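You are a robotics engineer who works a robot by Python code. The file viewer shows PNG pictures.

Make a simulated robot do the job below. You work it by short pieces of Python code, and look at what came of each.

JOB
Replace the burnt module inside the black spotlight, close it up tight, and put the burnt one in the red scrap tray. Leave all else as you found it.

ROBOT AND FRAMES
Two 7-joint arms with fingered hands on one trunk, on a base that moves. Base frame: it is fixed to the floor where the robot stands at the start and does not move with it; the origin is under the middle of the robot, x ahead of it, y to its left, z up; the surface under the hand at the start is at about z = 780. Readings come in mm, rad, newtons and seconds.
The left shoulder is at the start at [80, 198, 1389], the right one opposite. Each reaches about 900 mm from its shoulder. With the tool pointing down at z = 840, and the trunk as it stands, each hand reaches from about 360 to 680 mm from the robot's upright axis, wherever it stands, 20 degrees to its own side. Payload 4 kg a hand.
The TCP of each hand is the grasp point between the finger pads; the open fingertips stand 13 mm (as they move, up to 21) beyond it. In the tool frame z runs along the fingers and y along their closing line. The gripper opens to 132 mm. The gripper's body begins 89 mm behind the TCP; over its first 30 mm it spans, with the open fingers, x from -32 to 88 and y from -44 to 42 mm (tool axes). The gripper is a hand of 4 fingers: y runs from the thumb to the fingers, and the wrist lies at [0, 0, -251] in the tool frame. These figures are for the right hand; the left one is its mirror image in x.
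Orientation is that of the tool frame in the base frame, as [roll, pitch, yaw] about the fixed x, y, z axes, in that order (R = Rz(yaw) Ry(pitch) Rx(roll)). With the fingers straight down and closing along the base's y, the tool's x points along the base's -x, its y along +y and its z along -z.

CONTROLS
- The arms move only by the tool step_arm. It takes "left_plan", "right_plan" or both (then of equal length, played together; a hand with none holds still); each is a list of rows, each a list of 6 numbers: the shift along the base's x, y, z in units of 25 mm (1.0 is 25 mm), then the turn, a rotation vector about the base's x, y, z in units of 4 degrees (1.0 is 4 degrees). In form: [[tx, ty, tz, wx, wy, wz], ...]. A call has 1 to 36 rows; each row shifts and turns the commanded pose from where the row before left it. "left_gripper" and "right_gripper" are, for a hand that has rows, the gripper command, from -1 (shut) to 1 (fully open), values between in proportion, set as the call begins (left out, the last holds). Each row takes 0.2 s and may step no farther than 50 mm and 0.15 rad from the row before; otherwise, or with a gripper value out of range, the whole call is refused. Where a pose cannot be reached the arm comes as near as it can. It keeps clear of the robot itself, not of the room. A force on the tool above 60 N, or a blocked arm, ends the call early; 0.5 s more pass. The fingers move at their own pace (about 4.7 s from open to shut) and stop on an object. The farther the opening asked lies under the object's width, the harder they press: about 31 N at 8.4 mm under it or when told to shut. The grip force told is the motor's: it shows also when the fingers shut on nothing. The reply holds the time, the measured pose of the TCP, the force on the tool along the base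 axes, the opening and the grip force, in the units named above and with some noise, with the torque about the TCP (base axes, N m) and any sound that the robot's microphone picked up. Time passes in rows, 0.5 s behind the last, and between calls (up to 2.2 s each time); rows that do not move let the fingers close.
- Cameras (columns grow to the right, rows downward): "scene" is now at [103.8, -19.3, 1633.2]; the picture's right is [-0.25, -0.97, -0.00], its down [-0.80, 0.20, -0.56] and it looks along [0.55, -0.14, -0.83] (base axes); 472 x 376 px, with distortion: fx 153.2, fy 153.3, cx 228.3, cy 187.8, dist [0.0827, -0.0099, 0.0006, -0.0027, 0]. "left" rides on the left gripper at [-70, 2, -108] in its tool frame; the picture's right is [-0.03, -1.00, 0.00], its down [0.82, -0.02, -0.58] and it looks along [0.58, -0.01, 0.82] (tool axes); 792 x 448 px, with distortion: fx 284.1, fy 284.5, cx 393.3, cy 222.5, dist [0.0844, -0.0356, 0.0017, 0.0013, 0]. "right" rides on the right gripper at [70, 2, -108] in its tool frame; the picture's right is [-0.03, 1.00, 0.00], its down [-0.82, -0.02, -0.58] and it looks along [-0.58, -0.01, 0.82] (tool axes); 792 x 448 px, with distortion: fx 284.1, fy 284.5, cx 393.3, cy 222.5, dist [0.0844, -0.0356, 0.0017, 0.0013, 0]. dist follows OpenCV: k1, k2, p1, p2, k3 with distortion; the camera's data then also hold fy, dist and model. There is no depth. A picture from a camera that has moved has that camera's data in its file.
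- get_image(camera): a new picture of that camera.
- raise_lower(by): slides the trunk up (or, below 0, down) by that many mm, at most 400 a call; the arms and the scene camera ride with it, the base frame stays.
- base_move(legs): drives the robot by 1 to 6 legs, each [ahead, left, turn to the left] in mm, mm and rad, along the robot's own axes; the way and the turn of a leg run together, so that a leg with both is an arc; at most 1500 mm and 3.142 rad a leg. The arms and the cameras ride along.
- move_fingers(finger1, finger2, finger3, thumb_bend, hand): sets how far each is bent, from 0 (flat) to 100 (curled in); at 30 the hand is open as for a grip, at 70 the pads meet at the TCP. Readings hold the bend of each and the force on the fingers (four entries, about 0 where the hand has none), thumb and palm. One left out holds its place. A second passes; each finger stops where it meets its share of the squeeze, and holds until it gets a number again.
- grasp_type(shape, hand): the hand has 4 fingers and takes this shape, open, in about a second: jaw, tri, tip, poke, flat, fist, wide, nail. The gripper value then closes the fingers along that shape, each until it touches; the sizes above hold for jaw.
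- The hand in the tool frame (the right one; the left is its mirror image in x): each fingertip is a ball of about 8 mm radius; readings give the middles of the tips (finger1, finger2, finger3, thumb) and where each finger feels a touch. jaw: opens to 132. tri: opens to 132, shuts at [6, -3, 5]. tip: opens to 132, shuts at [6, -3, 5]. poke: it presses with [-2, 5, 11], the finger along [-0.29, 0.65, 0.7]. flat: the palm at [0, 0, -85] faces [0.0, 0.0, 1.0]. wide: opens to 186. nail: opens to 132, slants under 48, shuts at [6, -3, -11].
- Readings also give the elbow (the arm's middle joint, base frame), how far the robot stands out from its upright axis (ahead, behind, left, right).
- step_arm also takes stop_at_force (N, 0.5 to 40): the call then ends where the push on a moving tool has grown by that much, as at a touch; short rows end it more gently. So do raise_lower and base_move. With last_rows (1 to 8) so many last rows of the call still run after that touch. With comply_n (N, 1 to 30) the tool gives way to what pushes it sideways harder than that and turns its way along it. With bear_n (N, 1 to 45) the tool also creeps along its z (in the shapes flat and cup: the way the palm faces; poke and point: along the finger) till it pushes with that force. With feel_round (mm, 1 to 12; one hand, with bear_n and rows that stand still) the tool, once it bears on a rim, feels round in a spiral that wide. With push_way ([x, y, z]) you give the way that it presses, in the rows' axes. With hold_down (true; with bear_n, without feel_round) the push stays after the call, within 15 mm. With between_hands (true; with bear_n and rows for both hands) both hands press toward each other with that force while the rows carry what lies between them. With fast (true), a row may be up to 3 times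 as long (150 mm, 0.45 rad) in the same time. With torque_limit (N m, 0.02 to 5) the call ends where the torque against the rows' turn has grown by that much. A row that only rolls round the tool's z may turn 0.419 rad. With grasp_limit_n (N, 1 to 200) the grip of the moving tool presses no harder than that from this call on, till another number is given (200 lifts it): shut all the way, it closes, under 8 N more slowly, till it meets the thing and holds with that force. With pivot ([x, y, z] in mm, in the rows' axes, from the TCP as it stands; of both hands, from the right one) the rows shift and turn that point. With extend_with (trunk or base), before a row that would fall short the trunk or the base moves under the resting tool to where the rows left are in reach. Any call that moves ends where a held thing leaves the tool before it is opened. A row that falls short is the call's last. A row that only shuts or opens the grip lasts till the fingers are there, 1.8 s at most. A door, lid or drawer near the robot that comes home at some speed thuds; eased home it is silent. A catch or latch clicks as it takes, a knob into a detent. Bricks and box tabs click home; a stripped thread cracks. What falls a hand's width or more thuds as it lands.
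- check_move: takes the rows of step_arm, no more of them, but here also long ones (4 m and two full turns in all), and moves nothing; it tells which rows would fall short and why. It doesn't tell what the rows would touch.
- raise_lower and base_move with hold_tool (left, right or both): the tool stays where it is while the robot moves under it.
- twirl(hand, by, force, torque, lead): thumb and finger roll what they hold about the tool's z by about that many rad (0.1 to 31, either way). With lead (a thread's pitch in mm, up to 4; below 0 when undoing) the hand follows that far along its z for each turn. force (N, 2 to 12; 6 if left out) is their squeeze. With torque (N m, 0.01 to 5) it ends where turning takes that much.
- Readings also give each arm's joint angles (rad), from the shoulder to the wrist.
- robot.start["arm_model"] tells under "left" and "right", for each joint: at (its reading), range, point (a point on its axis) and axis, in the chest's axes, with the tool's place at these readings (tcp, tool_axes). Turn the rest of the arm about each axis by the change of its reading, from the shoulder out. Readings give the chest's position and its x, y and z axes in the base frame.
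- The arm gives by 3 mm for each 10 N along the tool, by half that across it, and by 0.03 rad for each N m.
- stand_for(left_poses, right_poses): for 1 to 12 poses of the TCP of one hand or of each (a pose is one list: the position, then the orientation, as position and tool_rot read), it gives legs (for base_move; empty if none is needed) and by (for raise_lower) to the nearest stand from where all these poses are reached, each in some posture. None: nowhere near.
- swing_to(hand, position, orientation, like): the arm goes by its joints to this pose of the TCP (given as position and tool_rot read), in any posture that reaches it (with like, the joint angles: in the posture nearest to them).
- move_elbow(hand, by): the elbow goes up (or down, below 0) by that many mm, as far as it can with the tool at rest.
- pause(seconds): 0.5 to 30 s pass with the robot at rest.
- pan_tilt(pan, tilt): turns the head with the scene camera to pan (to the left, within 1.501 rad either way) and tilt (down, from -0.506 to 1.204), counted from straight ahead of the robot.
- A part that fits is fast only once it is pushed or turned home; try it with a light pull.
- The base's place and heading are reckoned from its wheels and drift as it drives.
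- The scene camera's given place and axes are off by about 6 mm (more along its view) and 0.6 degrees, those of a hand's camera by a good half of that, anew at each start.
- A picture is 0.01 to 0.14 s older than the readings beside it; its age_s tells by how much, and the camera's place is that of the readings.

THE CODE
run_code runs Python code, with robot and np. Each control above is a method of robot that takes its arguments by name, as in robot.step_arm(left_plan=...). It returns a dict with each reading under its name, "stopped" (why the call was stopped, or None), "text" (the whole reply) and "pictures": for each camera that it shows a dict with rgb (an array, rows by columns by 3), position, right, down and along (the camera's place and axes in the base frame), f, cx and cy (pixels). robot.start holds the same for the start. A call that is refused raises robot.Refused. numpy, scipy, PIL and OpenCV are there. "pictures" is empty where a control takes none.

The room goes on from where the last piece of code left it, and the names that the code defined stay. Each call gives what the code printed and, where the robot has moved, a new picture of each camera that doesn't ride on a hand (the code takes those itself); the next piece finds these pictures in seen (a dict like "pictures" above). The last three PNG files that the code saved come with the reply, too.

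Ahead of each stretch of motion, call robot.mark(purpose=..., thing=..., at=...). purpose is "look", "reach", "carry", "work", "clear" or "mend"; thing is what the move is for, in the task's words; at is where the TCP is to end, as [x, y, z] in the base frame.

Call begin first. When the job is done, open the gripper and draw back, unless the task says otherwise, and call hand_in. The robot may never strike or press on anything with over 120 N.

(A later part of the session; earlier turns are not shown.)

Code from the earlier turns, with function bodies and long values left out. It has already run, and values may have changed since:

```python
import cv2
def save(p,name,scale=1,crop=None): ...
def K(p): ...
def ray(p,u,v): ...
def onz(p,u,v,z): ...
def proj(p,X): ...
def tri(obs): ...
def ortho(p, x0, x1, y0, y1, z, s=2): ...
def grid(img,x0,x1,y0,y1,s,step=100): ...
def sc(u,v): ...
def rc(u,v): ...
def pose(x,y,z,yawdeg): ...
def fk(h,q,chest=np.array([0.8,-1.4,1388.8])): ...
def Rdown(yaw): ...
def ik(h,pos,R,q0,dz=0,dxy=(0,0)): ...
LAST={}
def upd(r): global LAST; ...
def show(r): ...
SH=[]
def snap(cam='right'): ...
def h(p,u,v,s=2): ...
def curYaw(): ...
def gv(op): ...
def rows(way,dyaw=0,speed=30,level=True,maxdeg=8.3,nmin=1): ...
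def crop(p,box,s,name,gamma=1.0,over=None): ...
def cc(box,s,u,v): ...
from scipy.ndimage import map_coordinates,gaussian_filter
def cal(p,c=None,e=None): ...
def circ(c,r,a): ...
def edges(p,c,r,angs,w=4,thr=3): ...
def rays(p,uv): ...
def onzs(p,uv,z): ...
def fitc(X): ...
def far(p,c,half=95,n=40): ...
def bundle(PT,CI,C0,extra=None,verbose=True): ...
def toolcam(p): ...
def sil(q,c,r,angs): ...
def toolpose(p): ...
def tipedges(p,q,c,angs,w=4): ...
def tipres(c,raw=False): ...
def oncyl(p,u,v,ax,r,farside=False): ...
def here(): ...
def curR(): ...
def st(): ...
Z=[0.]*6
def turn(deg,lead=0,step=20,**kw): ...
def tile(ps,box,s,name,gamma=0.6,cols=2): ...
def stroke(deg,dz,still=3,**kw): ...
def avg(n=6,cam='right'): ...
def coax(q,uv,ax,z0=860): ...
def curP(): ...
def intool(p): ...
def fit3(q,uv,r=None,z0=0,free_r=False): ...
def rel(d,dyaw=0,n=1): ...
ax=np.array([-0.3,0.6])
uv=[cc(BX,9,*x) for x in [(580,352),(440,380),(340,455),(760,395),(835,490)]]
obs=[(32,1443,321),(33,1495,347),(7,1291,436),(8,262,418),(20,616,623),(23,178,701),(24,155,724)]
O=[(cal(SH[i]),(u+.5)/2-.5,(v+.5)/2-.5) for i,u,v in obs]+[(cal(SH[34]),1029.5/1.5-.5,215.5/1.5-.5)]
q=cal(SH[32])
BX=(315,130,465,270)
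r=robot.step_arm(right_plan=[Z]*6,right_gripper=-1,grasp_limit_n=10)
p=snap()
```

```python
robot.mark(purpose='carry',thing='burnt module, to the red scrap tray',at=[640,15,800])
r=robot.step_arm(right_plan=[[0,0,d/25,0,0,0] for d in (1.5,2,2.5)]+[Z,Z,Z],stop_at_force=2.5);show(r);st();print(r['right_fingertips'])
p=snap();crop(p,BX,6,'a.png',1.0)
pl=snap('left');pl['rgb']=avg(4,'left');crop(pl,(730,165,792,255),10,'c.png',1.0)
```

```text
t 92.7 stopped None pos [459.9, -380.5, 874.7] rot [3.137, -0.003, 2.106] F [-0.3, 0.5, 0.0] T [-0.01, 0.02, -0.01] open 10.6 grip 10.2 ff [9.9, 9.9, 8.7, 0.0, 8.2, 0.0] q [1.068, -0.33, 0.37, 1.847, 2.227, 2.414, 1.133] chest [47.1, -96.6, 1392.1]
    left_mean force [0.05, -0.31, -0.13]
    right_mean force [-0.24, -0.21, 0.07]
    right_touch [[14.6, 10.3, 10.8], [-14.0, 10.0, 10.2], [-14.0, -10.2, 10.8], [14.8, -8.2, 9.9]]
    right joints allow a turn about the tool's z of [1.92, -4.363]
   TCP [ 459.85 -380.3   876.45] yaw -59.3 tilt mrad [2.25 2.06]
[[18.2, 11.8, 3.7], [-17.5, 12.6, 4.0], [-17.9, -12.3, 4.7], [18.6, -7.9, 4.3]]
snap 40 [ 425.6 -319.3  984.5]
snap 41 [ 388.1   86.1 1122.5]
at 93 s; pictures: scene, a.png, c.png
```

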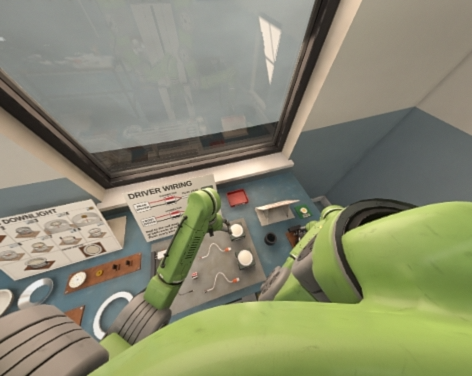

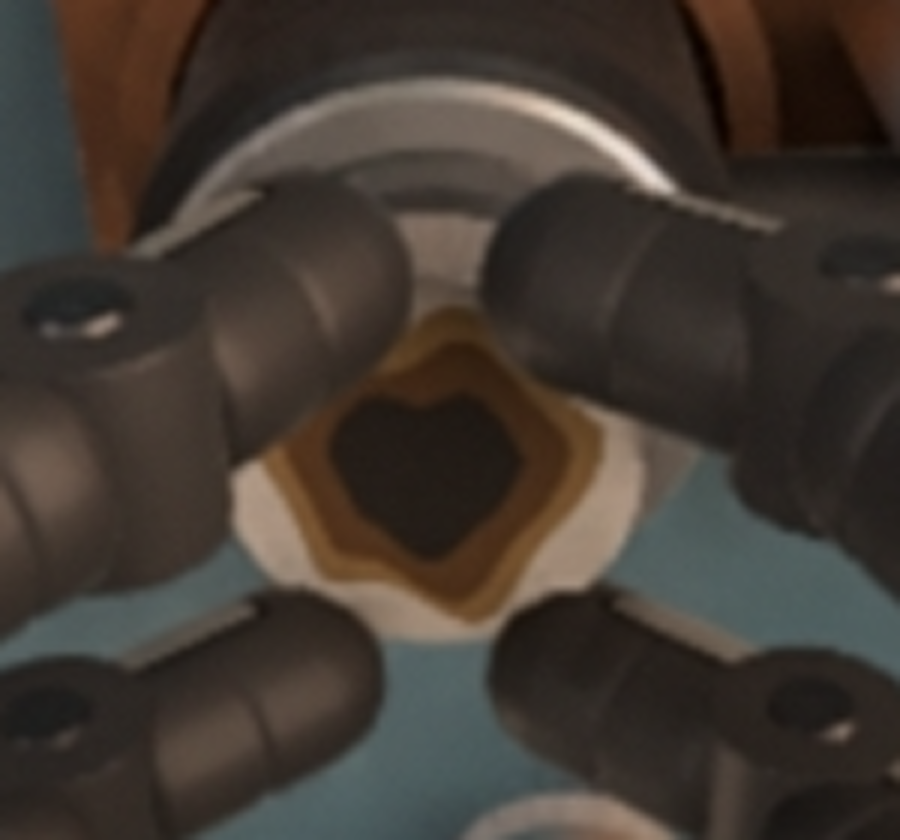

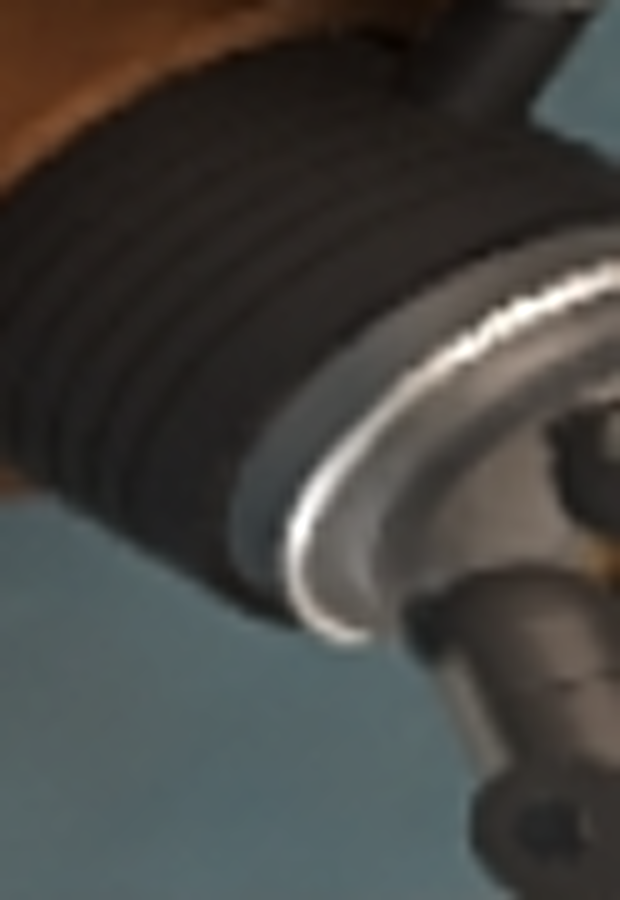

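```python
r=robot.pause(seconds=1.5);show(r);print(r['right_fingertips'])
p=snap();tile([SH[39],SH[40],p],(335,150,445,255),5,'a.png',0.8,3)
def blob(p):
    g=p['rgb'][190:232,360:412].astype(float);R_=gaussian_filter(g[...,0],0.8)
    from scipy.ndimage import label,center_of_mass
    c0=R_[16:22,24:32].mean();m=R_<c0*1.35;l,n=label(m);k=l[19,28];cy,cx=center_of_mass(l==k);return np.array([cx+360,cy+190,(l==k).sum()])
for s_ in (SH[39],SH[40],p): print(blob(s_))
# tray
print('tray corner bottom',tri([h(cal(SH[20]),1350,686),h(cal(SH[8]),815,805),h(cal(SH[21]),1280,605)]))
print('tray corner top',tri([h(cal(SH[20]),1388,730),h(cal(SH[21]),1312,638),h(cal(SH[4]),1335,627)]))
print('tray far top',tri([h(cal(SH[20]),1338,803),h(cal(SH[21]),1275,716),h(cal(SH[4]),1348,694)]))
for z in (805,810,815): print(z,onz(*h(cal(SH[20]),1388,730),z),onz(*h(cal(SH[20]),1338,803),z),onz(*h(cal(SH[21]),1312,638),z),onz(*h(cal(SH[21]),1275,716),z),onz(*h(cal(SH[0]),902,662),z))
sc_=robot.get_image(camera='scene')['pictures']['scene'];sc_['rgb']=avg(6,'scene')
b=(350,850,-450,250);save(grid(ortho(sc_,*b,805,1.8),*b,1.8,50),'b.png')
```

```text
t 94.2 stopped None pos [459.8, -380.5, 874.6] rot [3.137, -0.003, 2.106] F [0.4, 0.5, 0.3] T [-0.01, -0.01, 0.0] open 10.6 grip 9.6 ff [9.8, 9.8, 8.6, 0.0, 8.2, 0.0] q [1.068, -0.33, 0.37, 1.847, 2.227, 2.412, 1.133] chest [47.0, -96.5, 1392.1]
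    left_mean force [-0.08, -0.04, -0.15]
    right_mean force [0.1, -0.08, -0.1]
    right_touch [[14.4, 10.3, 11.3], [-14.2, 10.1, 11.0], [-13.7, -10.4, 11.5], [15.3, -7.5, 10.5]]
[[18.2, 11.8, 3.7], [-17.5, 12.6, 4.0], [-17.9, -12.3, 4.7], [18.6, -7.9, 4.3]]
snap 42 [ 425.5 -319.3  984.5]
[387.16 209.07 576.  ]
[385.7 207.3 589. ]
[385.63 207.25 600.  ]
tray corner bottom (array([582.69,  45.65, 776.47]), [2.6, 3.3, 1.0])
tray corner top (array([577.05,  33.94, 811.39]), [1.1, 0.3, 1.4])
tray far top (array([652.89,  78.93, 814.23]), [0.8, 0.7, 0.2])
805 [585.23  51.49 805.  ] [665.03 102.39 805.  ] [582.19  46.02 805.  ] [664.01  98.17 805.  ] [725.25 -13.58 805.  ]
810 [580.07  39.6  810.  ] [657.78  89.16 810.  ] [578.35  37.09 810.  ] [658.53  88.2  810.  ] [719.48 -18.59 810.  ]
815 [574.91  27.72 815.  ] [650.52  75.94 815.  ] [574.5   28.16 815.  ] [653.05  78.23 815.  ] [713.7 -23.6 815. ]
at 94 s; pictures: scene, a.png, b.png
```

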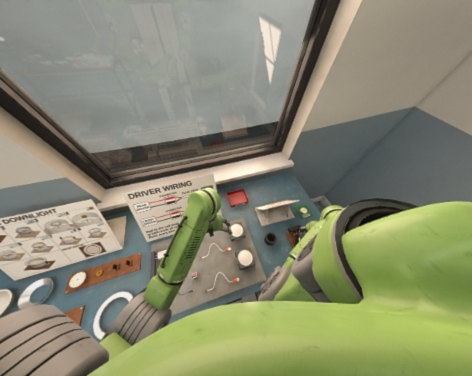

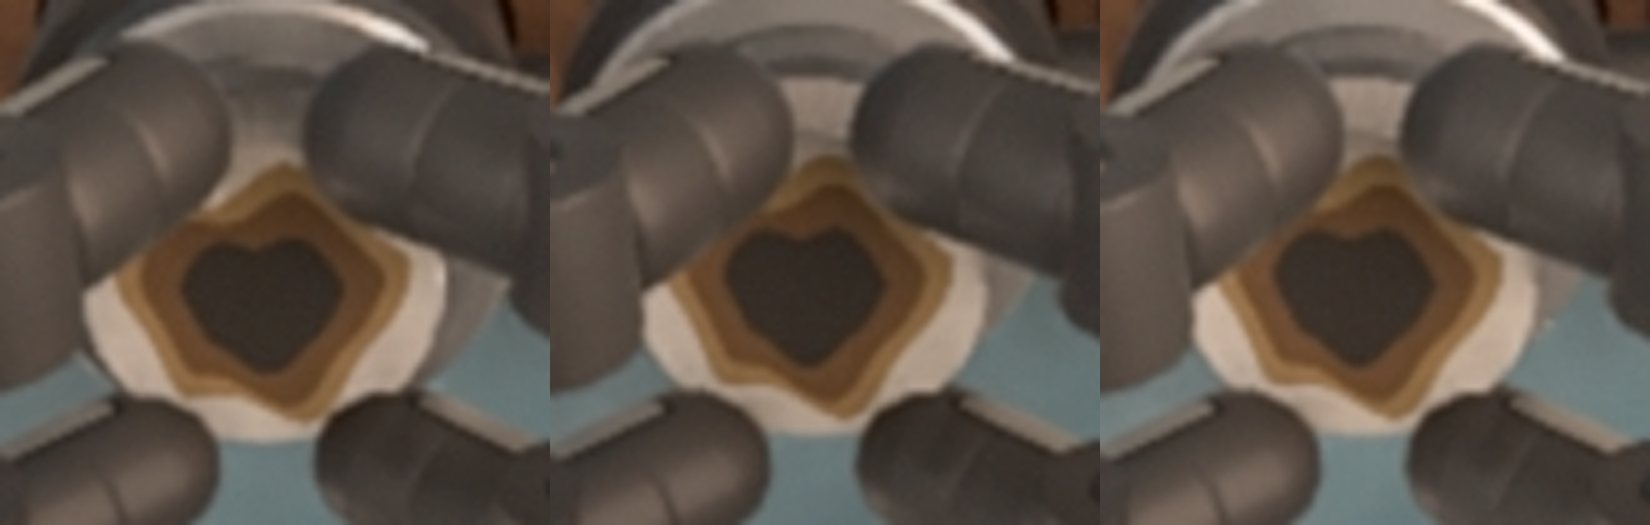

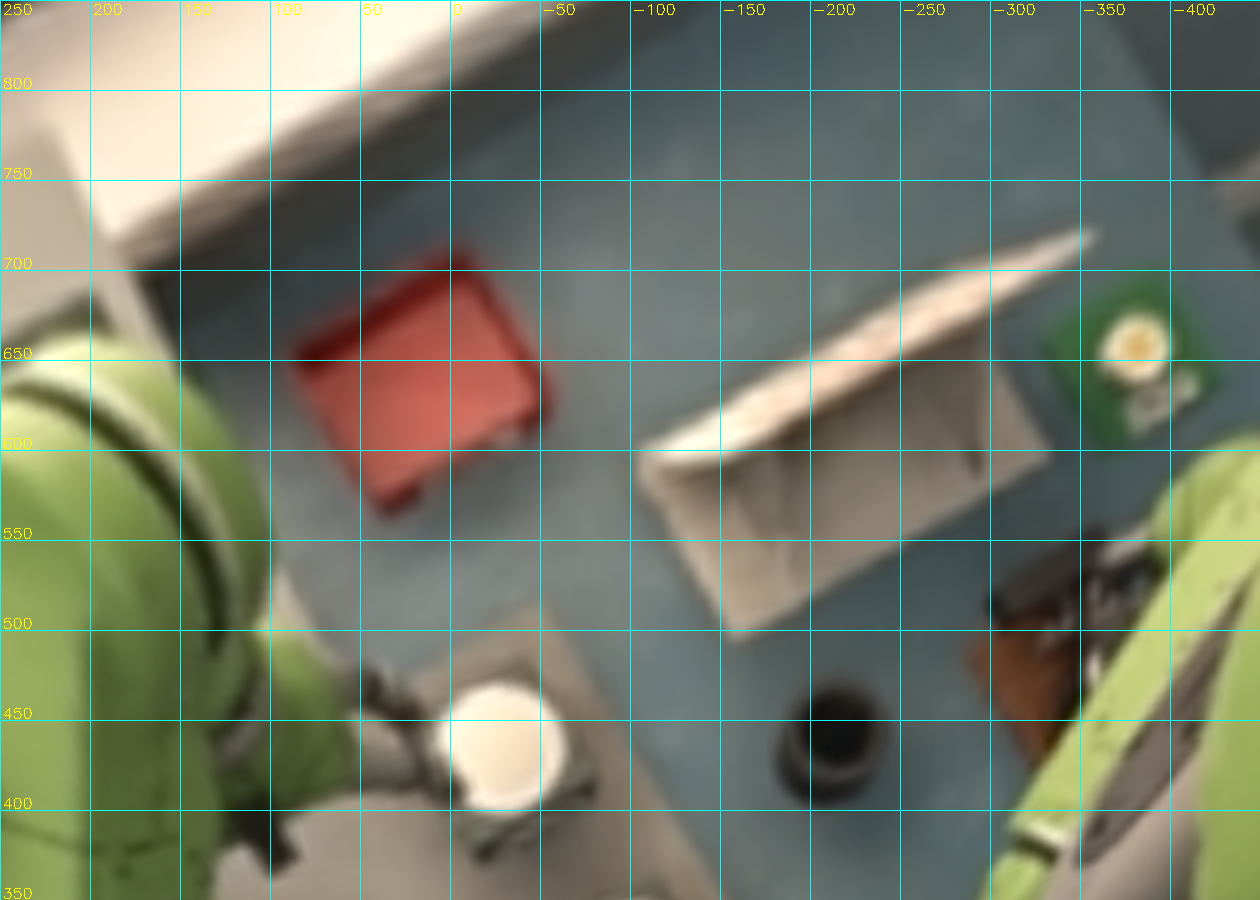

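```python
nv=np.array([np.cos(.535),np.sin(.535),0]);lv=np.array([-np.sin(.535),np.cos(.535),0])
def nl(X): return np.array([X@nv,X@lv,X[2]])
def xy(n,l,z): return n*nv+l*lv+np.array([0,0,z])
def line_nz(obs):
    A=[];b=[]
    for p,u,v in obs:
        o,d=ray(p,u,v);o=nl(o);d=nl(d);A.append([d[2],-d[0]]);b.append(d[2]*o[0]-d[0]*o[2])
    return np.linalg.lstsq(np.array(A),np.array(b),rcond=None)[0]
def fromortho(p,x,y,z): return (p,)+tuple(proj(p,[x,y,z])[0])
print('sill front top edge',line_nz([h(cal(SH[0]),750,796),fromortho(sc_,800,35,805)]))
print('small card top',line_nz([h(cal(SH[0]),750,580),h(cal(SH[21]),850,728)]))
print('small card corners',nl(tri([h(cal(SH[0]),922,575),h(cal(SH[20]),1333,876)])[0]),nl(tri([h(cal(SH[21]),732,738),h(cal(SH[35]),1558,684)])[0]))
print('small card base',nl(onz(*h(cal(SH[0]),876,502),783)),nl(onz(*h(cal(SH[0]),886,348),783)))
print('big card corner',nl(onz(*h(cal(SH[21]),1447,520),790)),nl(onz(*h(cal(SH[21]),1338,694),783)))
print('bench back',nl(onz(*h(cal(SH[0]),750,680),780)))
print('tray',nl(np.array([646,7,812.])),'new',nl(np.array([663.5,-399,799])),'lamp',nl(np.array([460,-380,860.])),'left hand',nl(np.array(LAST['left_position'])))
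crop(sc_,(200,150,330,250),10,'a.png',1.0)
```

```text
sill front top edge [644.65 888.45]
small card top [392.73 913.71]
small card corners [ 386.9  -407.99  917.93] [ 384.53 -615.67  916.69]
small card base [ 465.98 -406.21  783.  ] [ 349.31 -406.48  783.  ]
big card corner [ 440.01 -198.7   790.  ] [ 637.86 -189.87  783.  ]
bench back [ 677.3  -509.98  780.  ]
tray [ 559.3  -323.34  812.  ] new [ 367.36 -681.53  799.  ] lamp [ 201.98 -561.43  860.  ] left hand [ 308.21 -123.49 1015.4 ]
at 94 s; pictures: a.png
```

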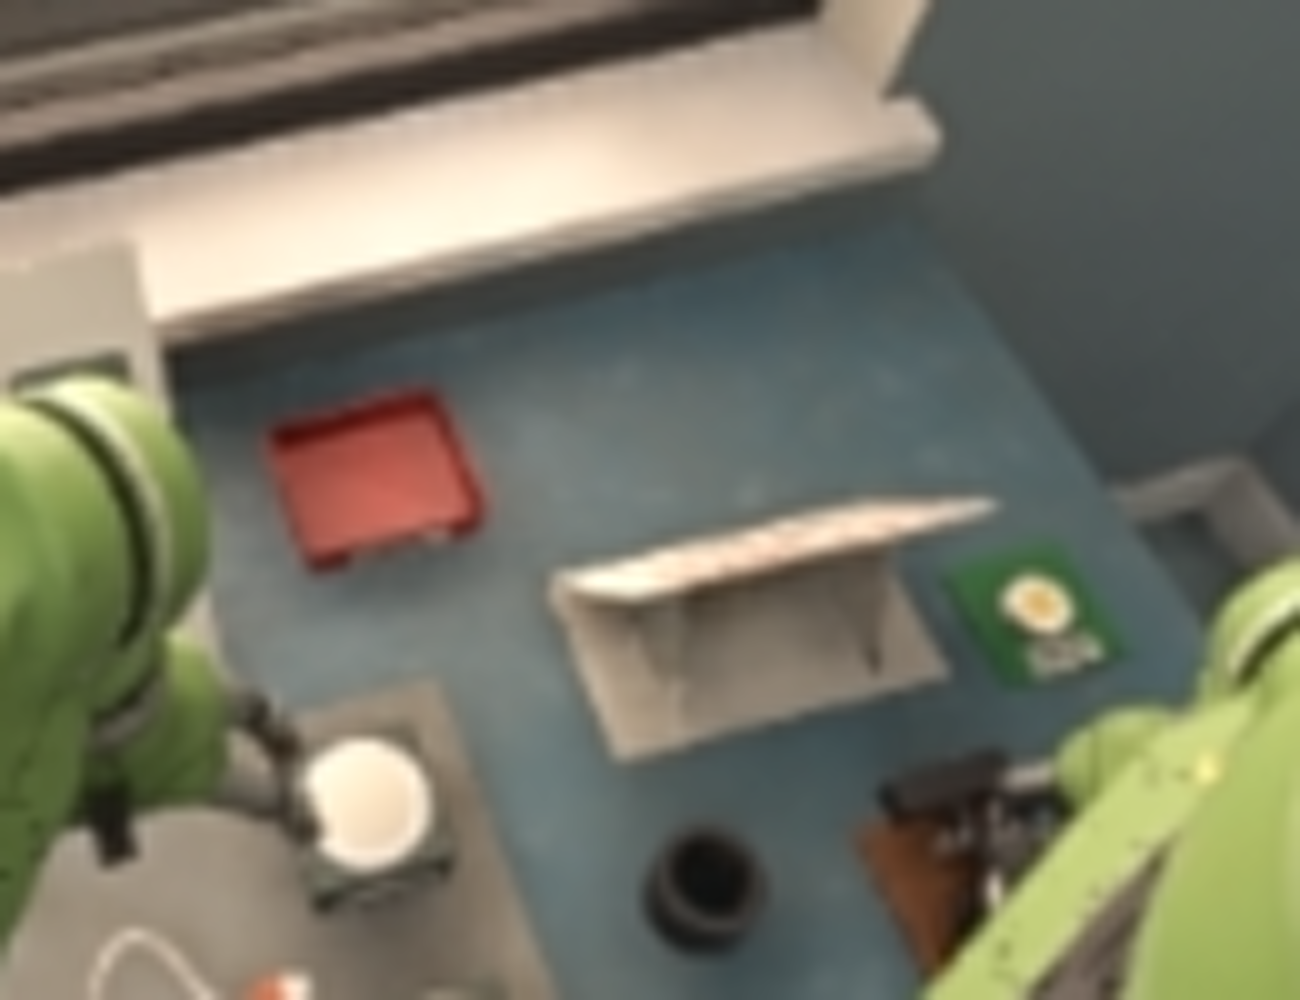

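```python
print(curYaw())
pl1=rel((0,0,14),n=2)
w=[xy(215,-552,915),xy(280,-505,955),xy(385,-420,966),xy(490,-345,950),xy(545,-324,905),xy(555,-323,850)]
P0=curP()+[0,0,14]
def rows_from(P0,way,dyaw=0,speed=25,yawfrac=1.0):
    from scipy.interpolate import PchipInterpolator
    pts=np.array([P0]+[np.array(x,float) for x in way]);s=np.r_[0,np.cumsum(np.linalg.norm(np.diff(pts,axis=0),axis=1))]
    n=int(max(np.ceil(s[-1]/speed),np.ceil(abs(dyaw)/8.3/yawfrac)));Pn=PchipInterpolator(s,pts)(np.linspace(0,s[-1],n+1))
    m=max(1,int(np.ceil(n*yawfrac)))
    return [[float(v) for v in list((Pn[i+1]-Pn[i])/25)+[0,0,dyaw/m/4 if i<m else 0]] for i in range(n)]
plan=pl1+rows_from(P0,w,30.5-curYaw(),speed=22,yawfrac=.75)+[Z]
print(len(plan));c_=robot.check_move(right_plan=plan);print(c_['text'])
if c_['text'].startswith('every row'):
    r=robot.step_arm(right_plan=plan);show(r);st()
    p=snap();save(p,'a.png',2);print(blob(p))
```

```text
-59.31442040145775
27
every row is in reach
right fingertips at the last pose, as now bent (base frame): [[621.0, 6.0, 846.0], [652.0, 25.0, 846.0], [664.0, 4.0, 846.0], [630.0, -11.0, 846.0]]
t 100.3 stopped None pos [641.1, 5.1, 848.5] rot [-3.14, 0.001, -2.615] F [0.7, 1.5, 0.4] T [-0.03, 0.02, 0.0] open 10.6 grip 10.4 ff [10.0, 9.8, 9.3, 0.0, 8.4, 0.1] q [0.014, 0.36, 0.209, 1.082, 2.464, 2.026, 0.867] chest [48.5, -95.4, 1393.0]
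    right_touch [[13.8, 8.7, 10.9], [-14.1, 9.9, 10.5], [-14.5, -9.7, 12.1], [15.0, -8.5, 11.6]]
    right joints allow a turn about the tool's z of [2.094, -4.014]
   TCP [641.32   5.85 851.26] yaw 30.3 tilt mrad [0.67 0.6 ]
snap 43 [579.8 -27.8 959.2]
[384.55 207.39 594.  ]
at 100 s; pictures: scene, a.png
```

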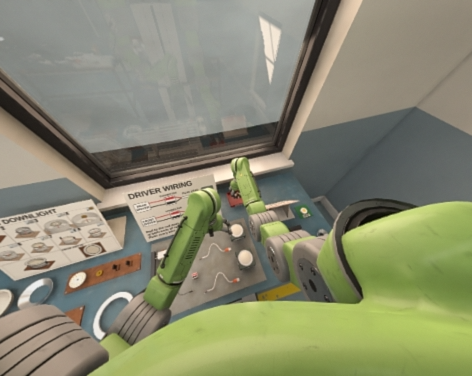

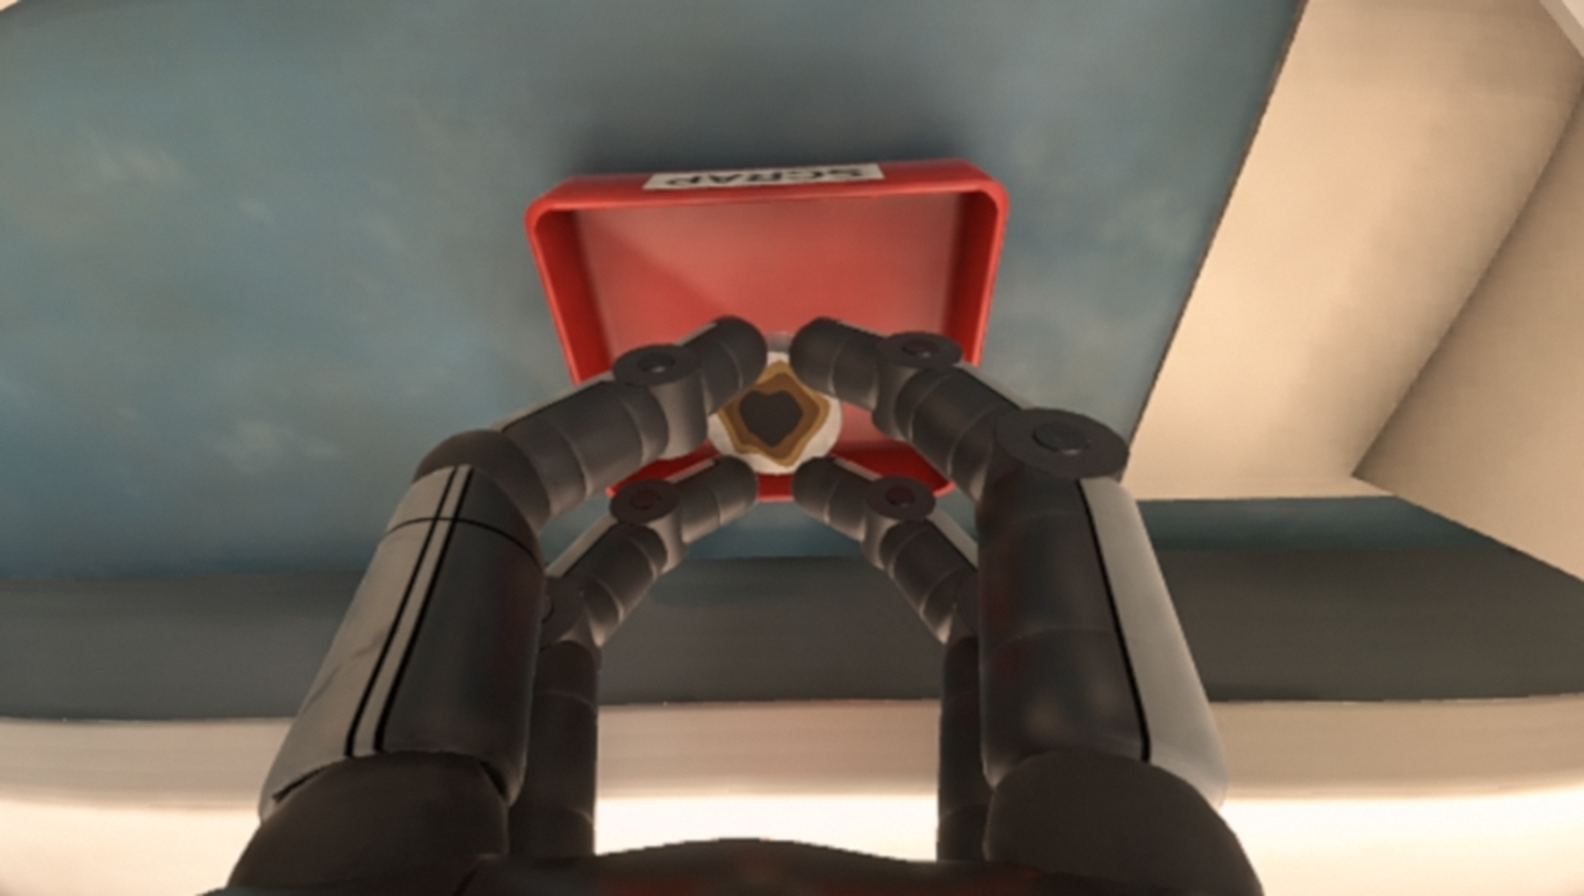

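```python
r=robot.step_arm(right_plan=rel((2,1,-38),n=3)+[Z]);show(r)
r=robot.step_arm(right_plan=[[0,0,-1.2/25,0,0,0]]*13,stop_at_force=1.2);show(r);st()
p=snap();save(p,'a.png',2)
```

```text
t 101.3 stopped None pos [645.7, 5.5, 811.8] rot [-3.14, -0.001, -2.615] F [-0.5, 0.0, 0.4] T [0.02, -0.01, 0.03] open 10.6 grip 9.8 ff [10.1, 9.8, 9.4, 0.0, 8.4, 0.0] q [0.016, 0.424, 0.119, 0.983, 2.555, 1.848, 0.956] chest [48.8, -95.3, 1393.0]
    right_touch [[13.5, 9.3, 10.7], [-14.1, 9.6, 10.7], [-13.8, -10.0, 12.1], [15.2, -7.6, 10.8]]
    right joints allow a turn about the tool's z of [1.92, -4.014]
t 103.4 stopped stopped in row 8 (right hand): the force on the tool changed by as much as was asked; the commanded pose now lies on the row's line, as far along as the tool got pos [644.6, 6.0, 805.1] rot [-3.138, 0.001, -2.615] F [0.0, 0.3, 0.3] T [0.04, 0.02, 0.03] open 10.6 grip 9.6 ff [10.1, 9.8, 9.2, 0.0, 8.4, 0.0] q [0.016, 0.436, 0.101, 0.963, 2.571, 1.813, 0.974] chest [48.5, -95.3, 1393.0]
    right_touch [[13.6, 9.8, 12.5], [-13.6, 10.1, 11.1], [-14.6, -8.9, 12.1], [14.9, -7.9, 11.3]]
    right joints allow a turn about the tool's z of [1.92, -4.014]
    stopped in row 8 (right hand) the force on the tool changed by as much as was asked; the commanded pose now lies on the row's line, as far along as the tool got
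   TCP [643.94   6.87 806.1 ] yaw 30.3 tilt mrad [ 1.84 -0.28]
snap 44 [582.3 -26.7 914. ]
at 103 s; pictures: scene, a.png
```

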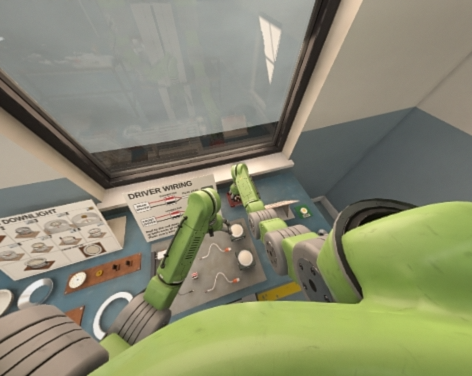

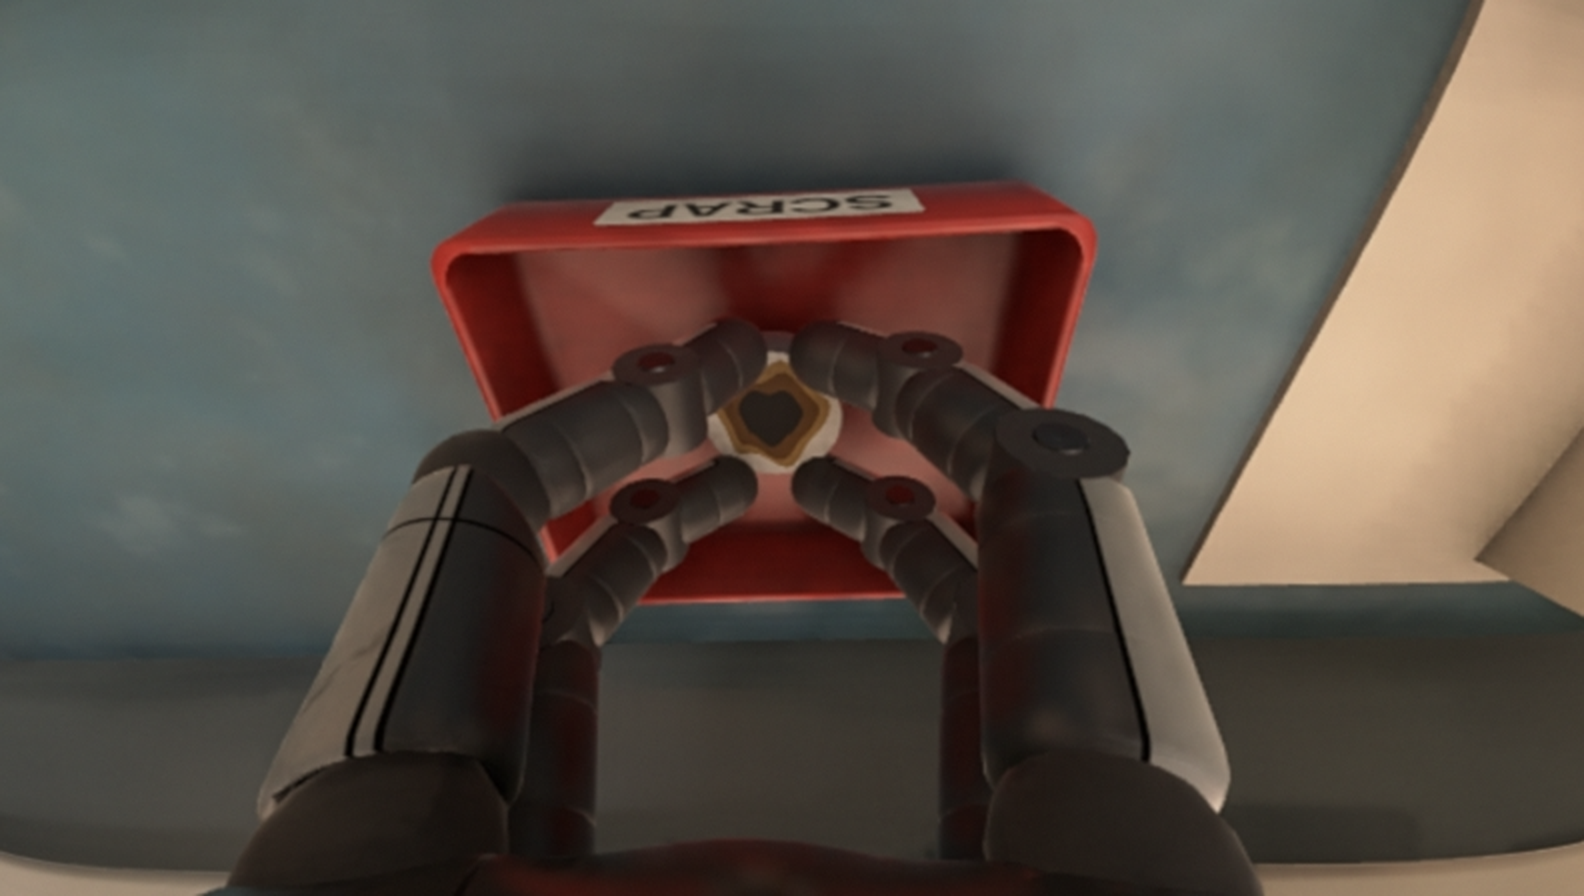

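```python
robot.mark(purpose='clear',thing='burnt module in the scrap tray',at=[644,6,850])
r=robot.step_arm(right_plan=[Z,Z,Z,[0,0,.2,0,0,0],[0,0,.6,0,0,0],[0,0,1.0,0,0,0]],right_gripper=gv(36));show(r);st()
p=snap();save(p,'a.png',1.5)
robot.mark(purpose='reach',thing='new module',at=[663.5,-399,803])
plan=rows_from(curP(),[xy(550,-345,890),xy(530,-420,930),xy(505,-500,940)],120.5-curYaw(),speed=24)+[Z]
c_=robot.check_move(right_plan=plan);print(c_['text'])
if c_['text'].startswith('every row'):
    r=robot.step_arm(right_plan=plan);show(r);st()
    p=snap();p['rgb']=avg(5);save(p,'b.png',2)
    def card(p,s=5):
        ls=np.arange(-625,-398,1/s);ts=np.arange(-5,160,1/s);T,Lq=np.meshgrid(ts,ls,indexing='ij')
        d=np.array([466-386,783-917.]);d/=np.linalg.norm(d)
        pts=(388+T.ravel()*d[0])[:,None]*nv+Lq.ravel()[:,None]*lv+(918+T.ravel()*d[1])[:,None]*np.array([0,0,1])
        uv=proj(cal(p),pts).reshape(T.shape+(2,)).astype(np.float32);return cv2.remap(p['rgb'],uv[...,0],uv[...,1],cv2.INTER_CUBIC)
    save(card(p),'c.png')
```

```text
t 105.7 stopped None pos [644.1, 7.1, 851.0] rot [-3.14, 0.003, -2.615] F [0.4, -0.7, 0.1] T [0.0, -0.03, -0.05] open 36.5 grip 0.1 ff [0.0, 0.1, 0.1, 0.1, 0.1, 0.0] q [0.014, 0.37, 0.208, 1.072, 2.47, 2.018, 0.871] chest [48.1, -95.4, 1393.0]
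    right joints allow a turn about the tool's z of [2.094, -3.84]
   TCP [642.8    7.49 850.83] yaw 30.3 tilt mrad [3.35 0.8 ]
snap 45 [581.  -26.2 958.6]
every row is in reach
right fingertips at the last pose, as now bent (base frame): [[677.0, -202.0, 935.0], [658.0, -171.0, 934.0], [703.0, -145.0, 935.0], [721.0, -176.0, 935.0]]
t 109.2 stopped None pos [691.0, -174.9, 939.3] rot [3.138, -0.001, -1.04] F [-0.1, -0.5, -0.5] T [0.0, 0.0, 0.01] open 36.5 grip 0.1 ff [0.0, 0.0, 0.0, 0.1, 0.1, 0.0] q [0.4, 0.161, 0.691, 0.998, 2.265, 2.349, -1.29] chest [48.2, -95.7, 1391.9]
    right joints allow a turn about the tool's z of [4.363, -1.92]
   TCP [ 690.26 -172.6   940.92] yaw 120.4 tilt mrad [-2.35 -0.92]
snap 46 [ 724.2 -233.9 1048.9]
at 109 s; pictures: scene, a.png, b.png, c.png
```

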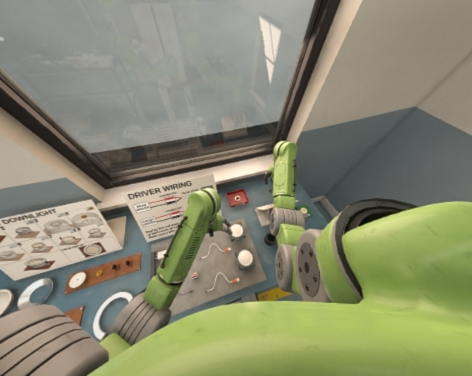

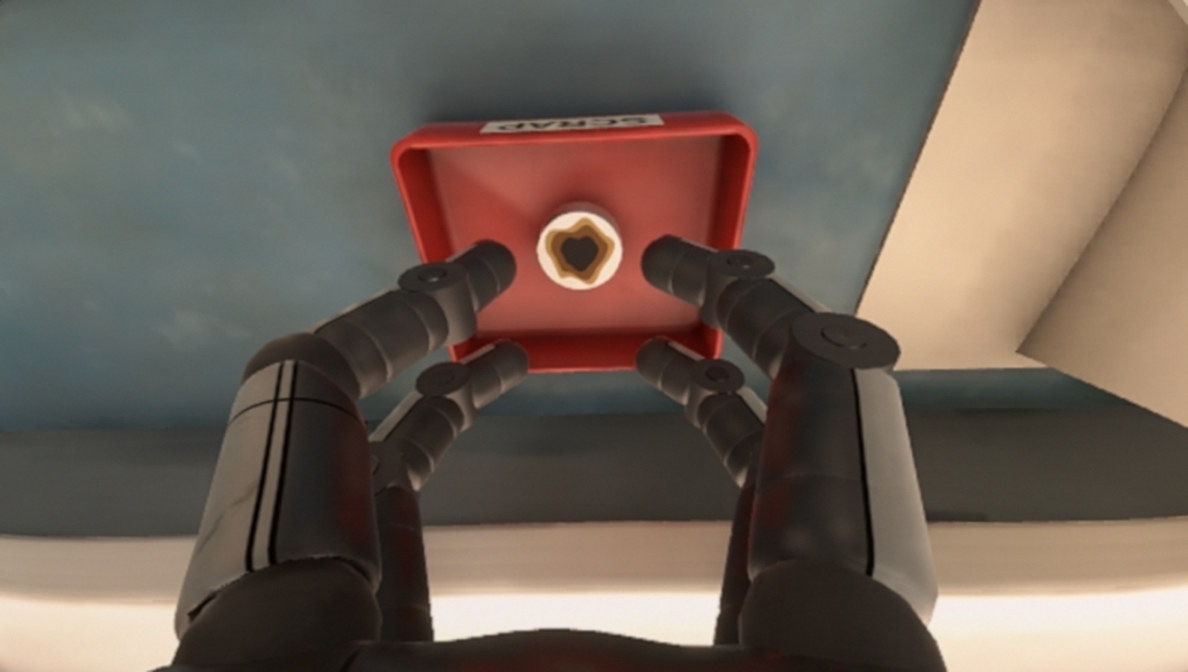

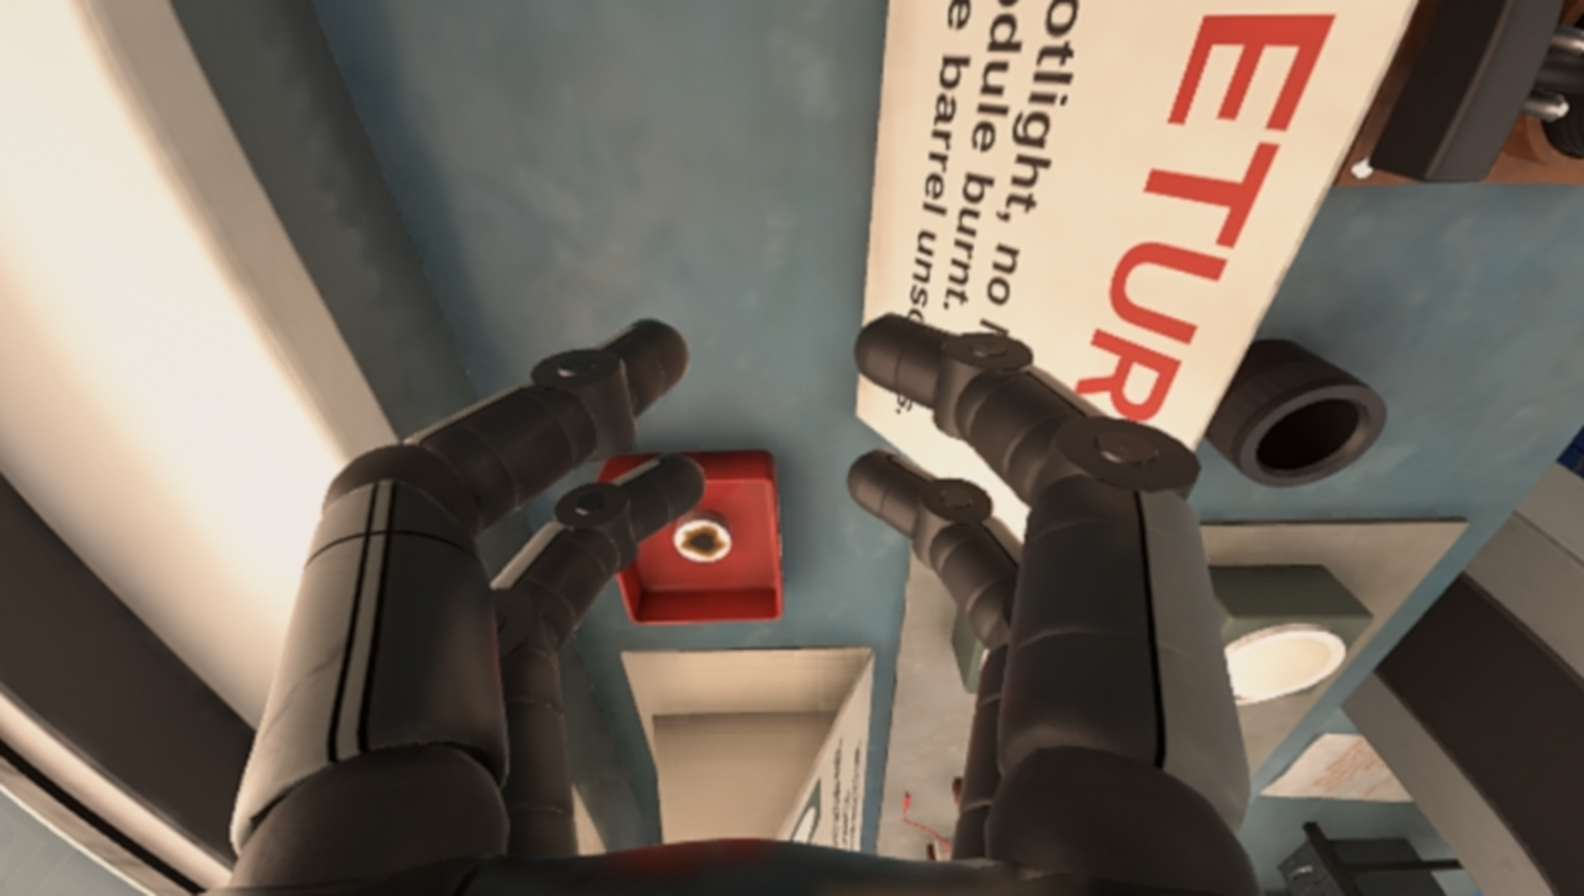

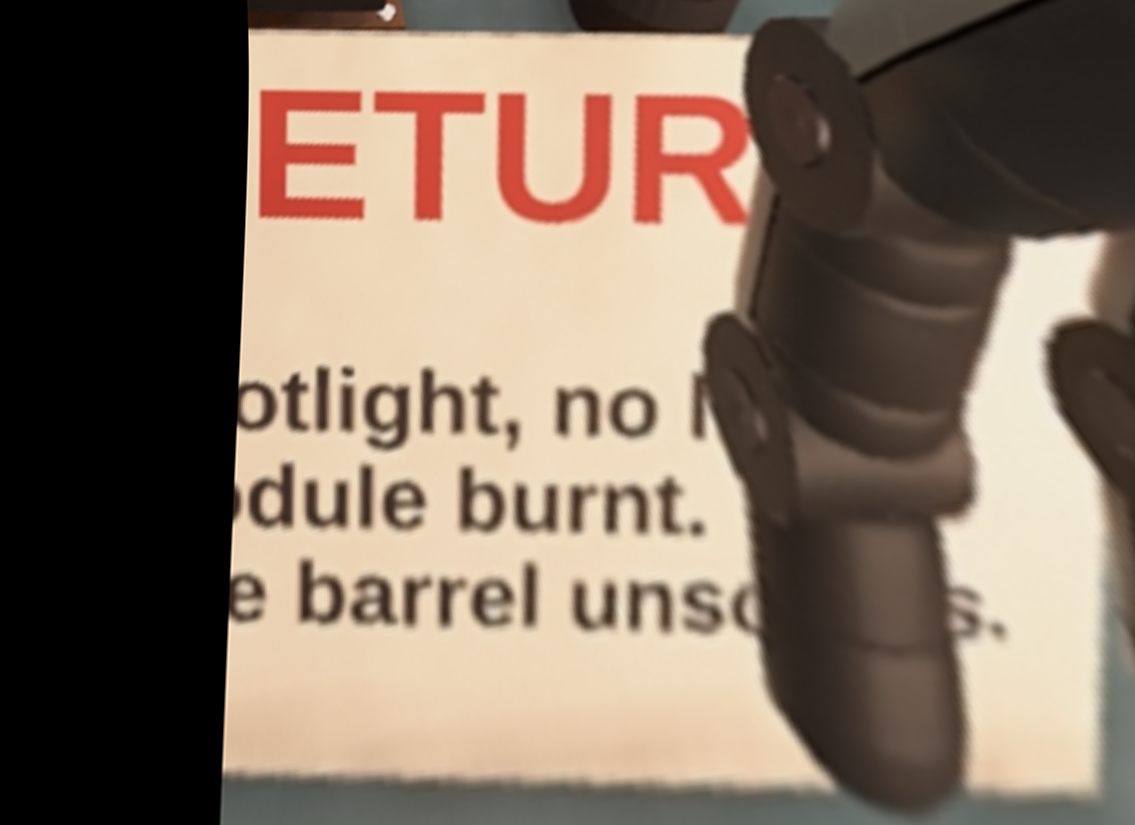

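```python
plan=rows_from(curP(),[xy(455,-630,942),xy(400,-682,910),xy(370,-684,865),(663.5,-399,826)],0,speed=26)+[Z]
c_=robot.check_move(right_plan=plan);print(c_['text'])
if c_['text'].startswith('every row'):
    r=robot.step_arm(right_plan=plan);show(r);st()
    p=snap();p['rgb']=avg(5);save(p,'a.png',2)
    q=intool(p);e=edges(q,[0,0,27],17.5,np.radians(np.linspace(85,275,50)),w=7)
    print(fit3(q,e,17.5,27),[ (z,fitc(onzs(q,e,z))) for z in (26,27,28)])
    crop(p,(325,115,455,245),8,'b.png',1.0,[(e,(255,0,0))])
    for i,z0 in ((35,23.5),(36,2.5),(38,5.4)):
        q=intool(SH[i]);e=edges(q,[0,0.5,z0],17.5,np.radians(np.linspace(85,275,50)),w=5);print(i,fit3(q,e,17.5,z0),fitc(onzs(q,e,z0)))
```

```text
every row is in reach
right fingertips at the last pose, as now bent (base frame): [[649.0, -428.0, 821.0], [631.0, -397.0, 820.0], [676.0, -370.0, 821.0], [694.0, -401.0, 821.0]]
t 112.4 stopped None pos [661.5, -398.1, 825.5] rot [3.138, -0.001, -1.04] F [-0.1, -0.7, 0.1] T [0.0, 0.0, 0.03] open 36.5 grip 0.1 ff [0.0, 0.0, 0.0, 0.1, 0.0, 0.1] q [0.876, 0.251, 0.429, 0.869, 2.539, 1.881, -1.494] chest [48.7, -96.5, 1392.7]
    right joints allow a turn about the tool's z of [4.538, -1.571]
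   TCP [ 660.89 -398.4   826.4 ] yaw 120.4 tilt mrad [-2.41  0.34]
snap 47 [ 694.9 -459.8  934.3]
(array([ 1.24, -1.63, 28.06]), np.float64(1.1289253234667287)) [(26, array([ 2.3 , -1.54, 17.2 ])), (27, array([ 1.76, -1.59, 17.32])), (28, array([ 1.23, -1.64, 17.45]))]
35 (array([-1.47,  0.42, 25.83]), np.float64(0.09091706868561825)) [-0.16  0.5  17.19]
36 (array([-1.67,  0.78,  5.05]), np.float64(0.08928680089998348)) [ 0.04  0.87 17.1 ]
38 (array([-1.35,  0.86,  7.25]), np.float64(0.44249267689084126)) [-0.14  0.92 17.22]
at 112 s; pictures: scene, a.png, b.png
```

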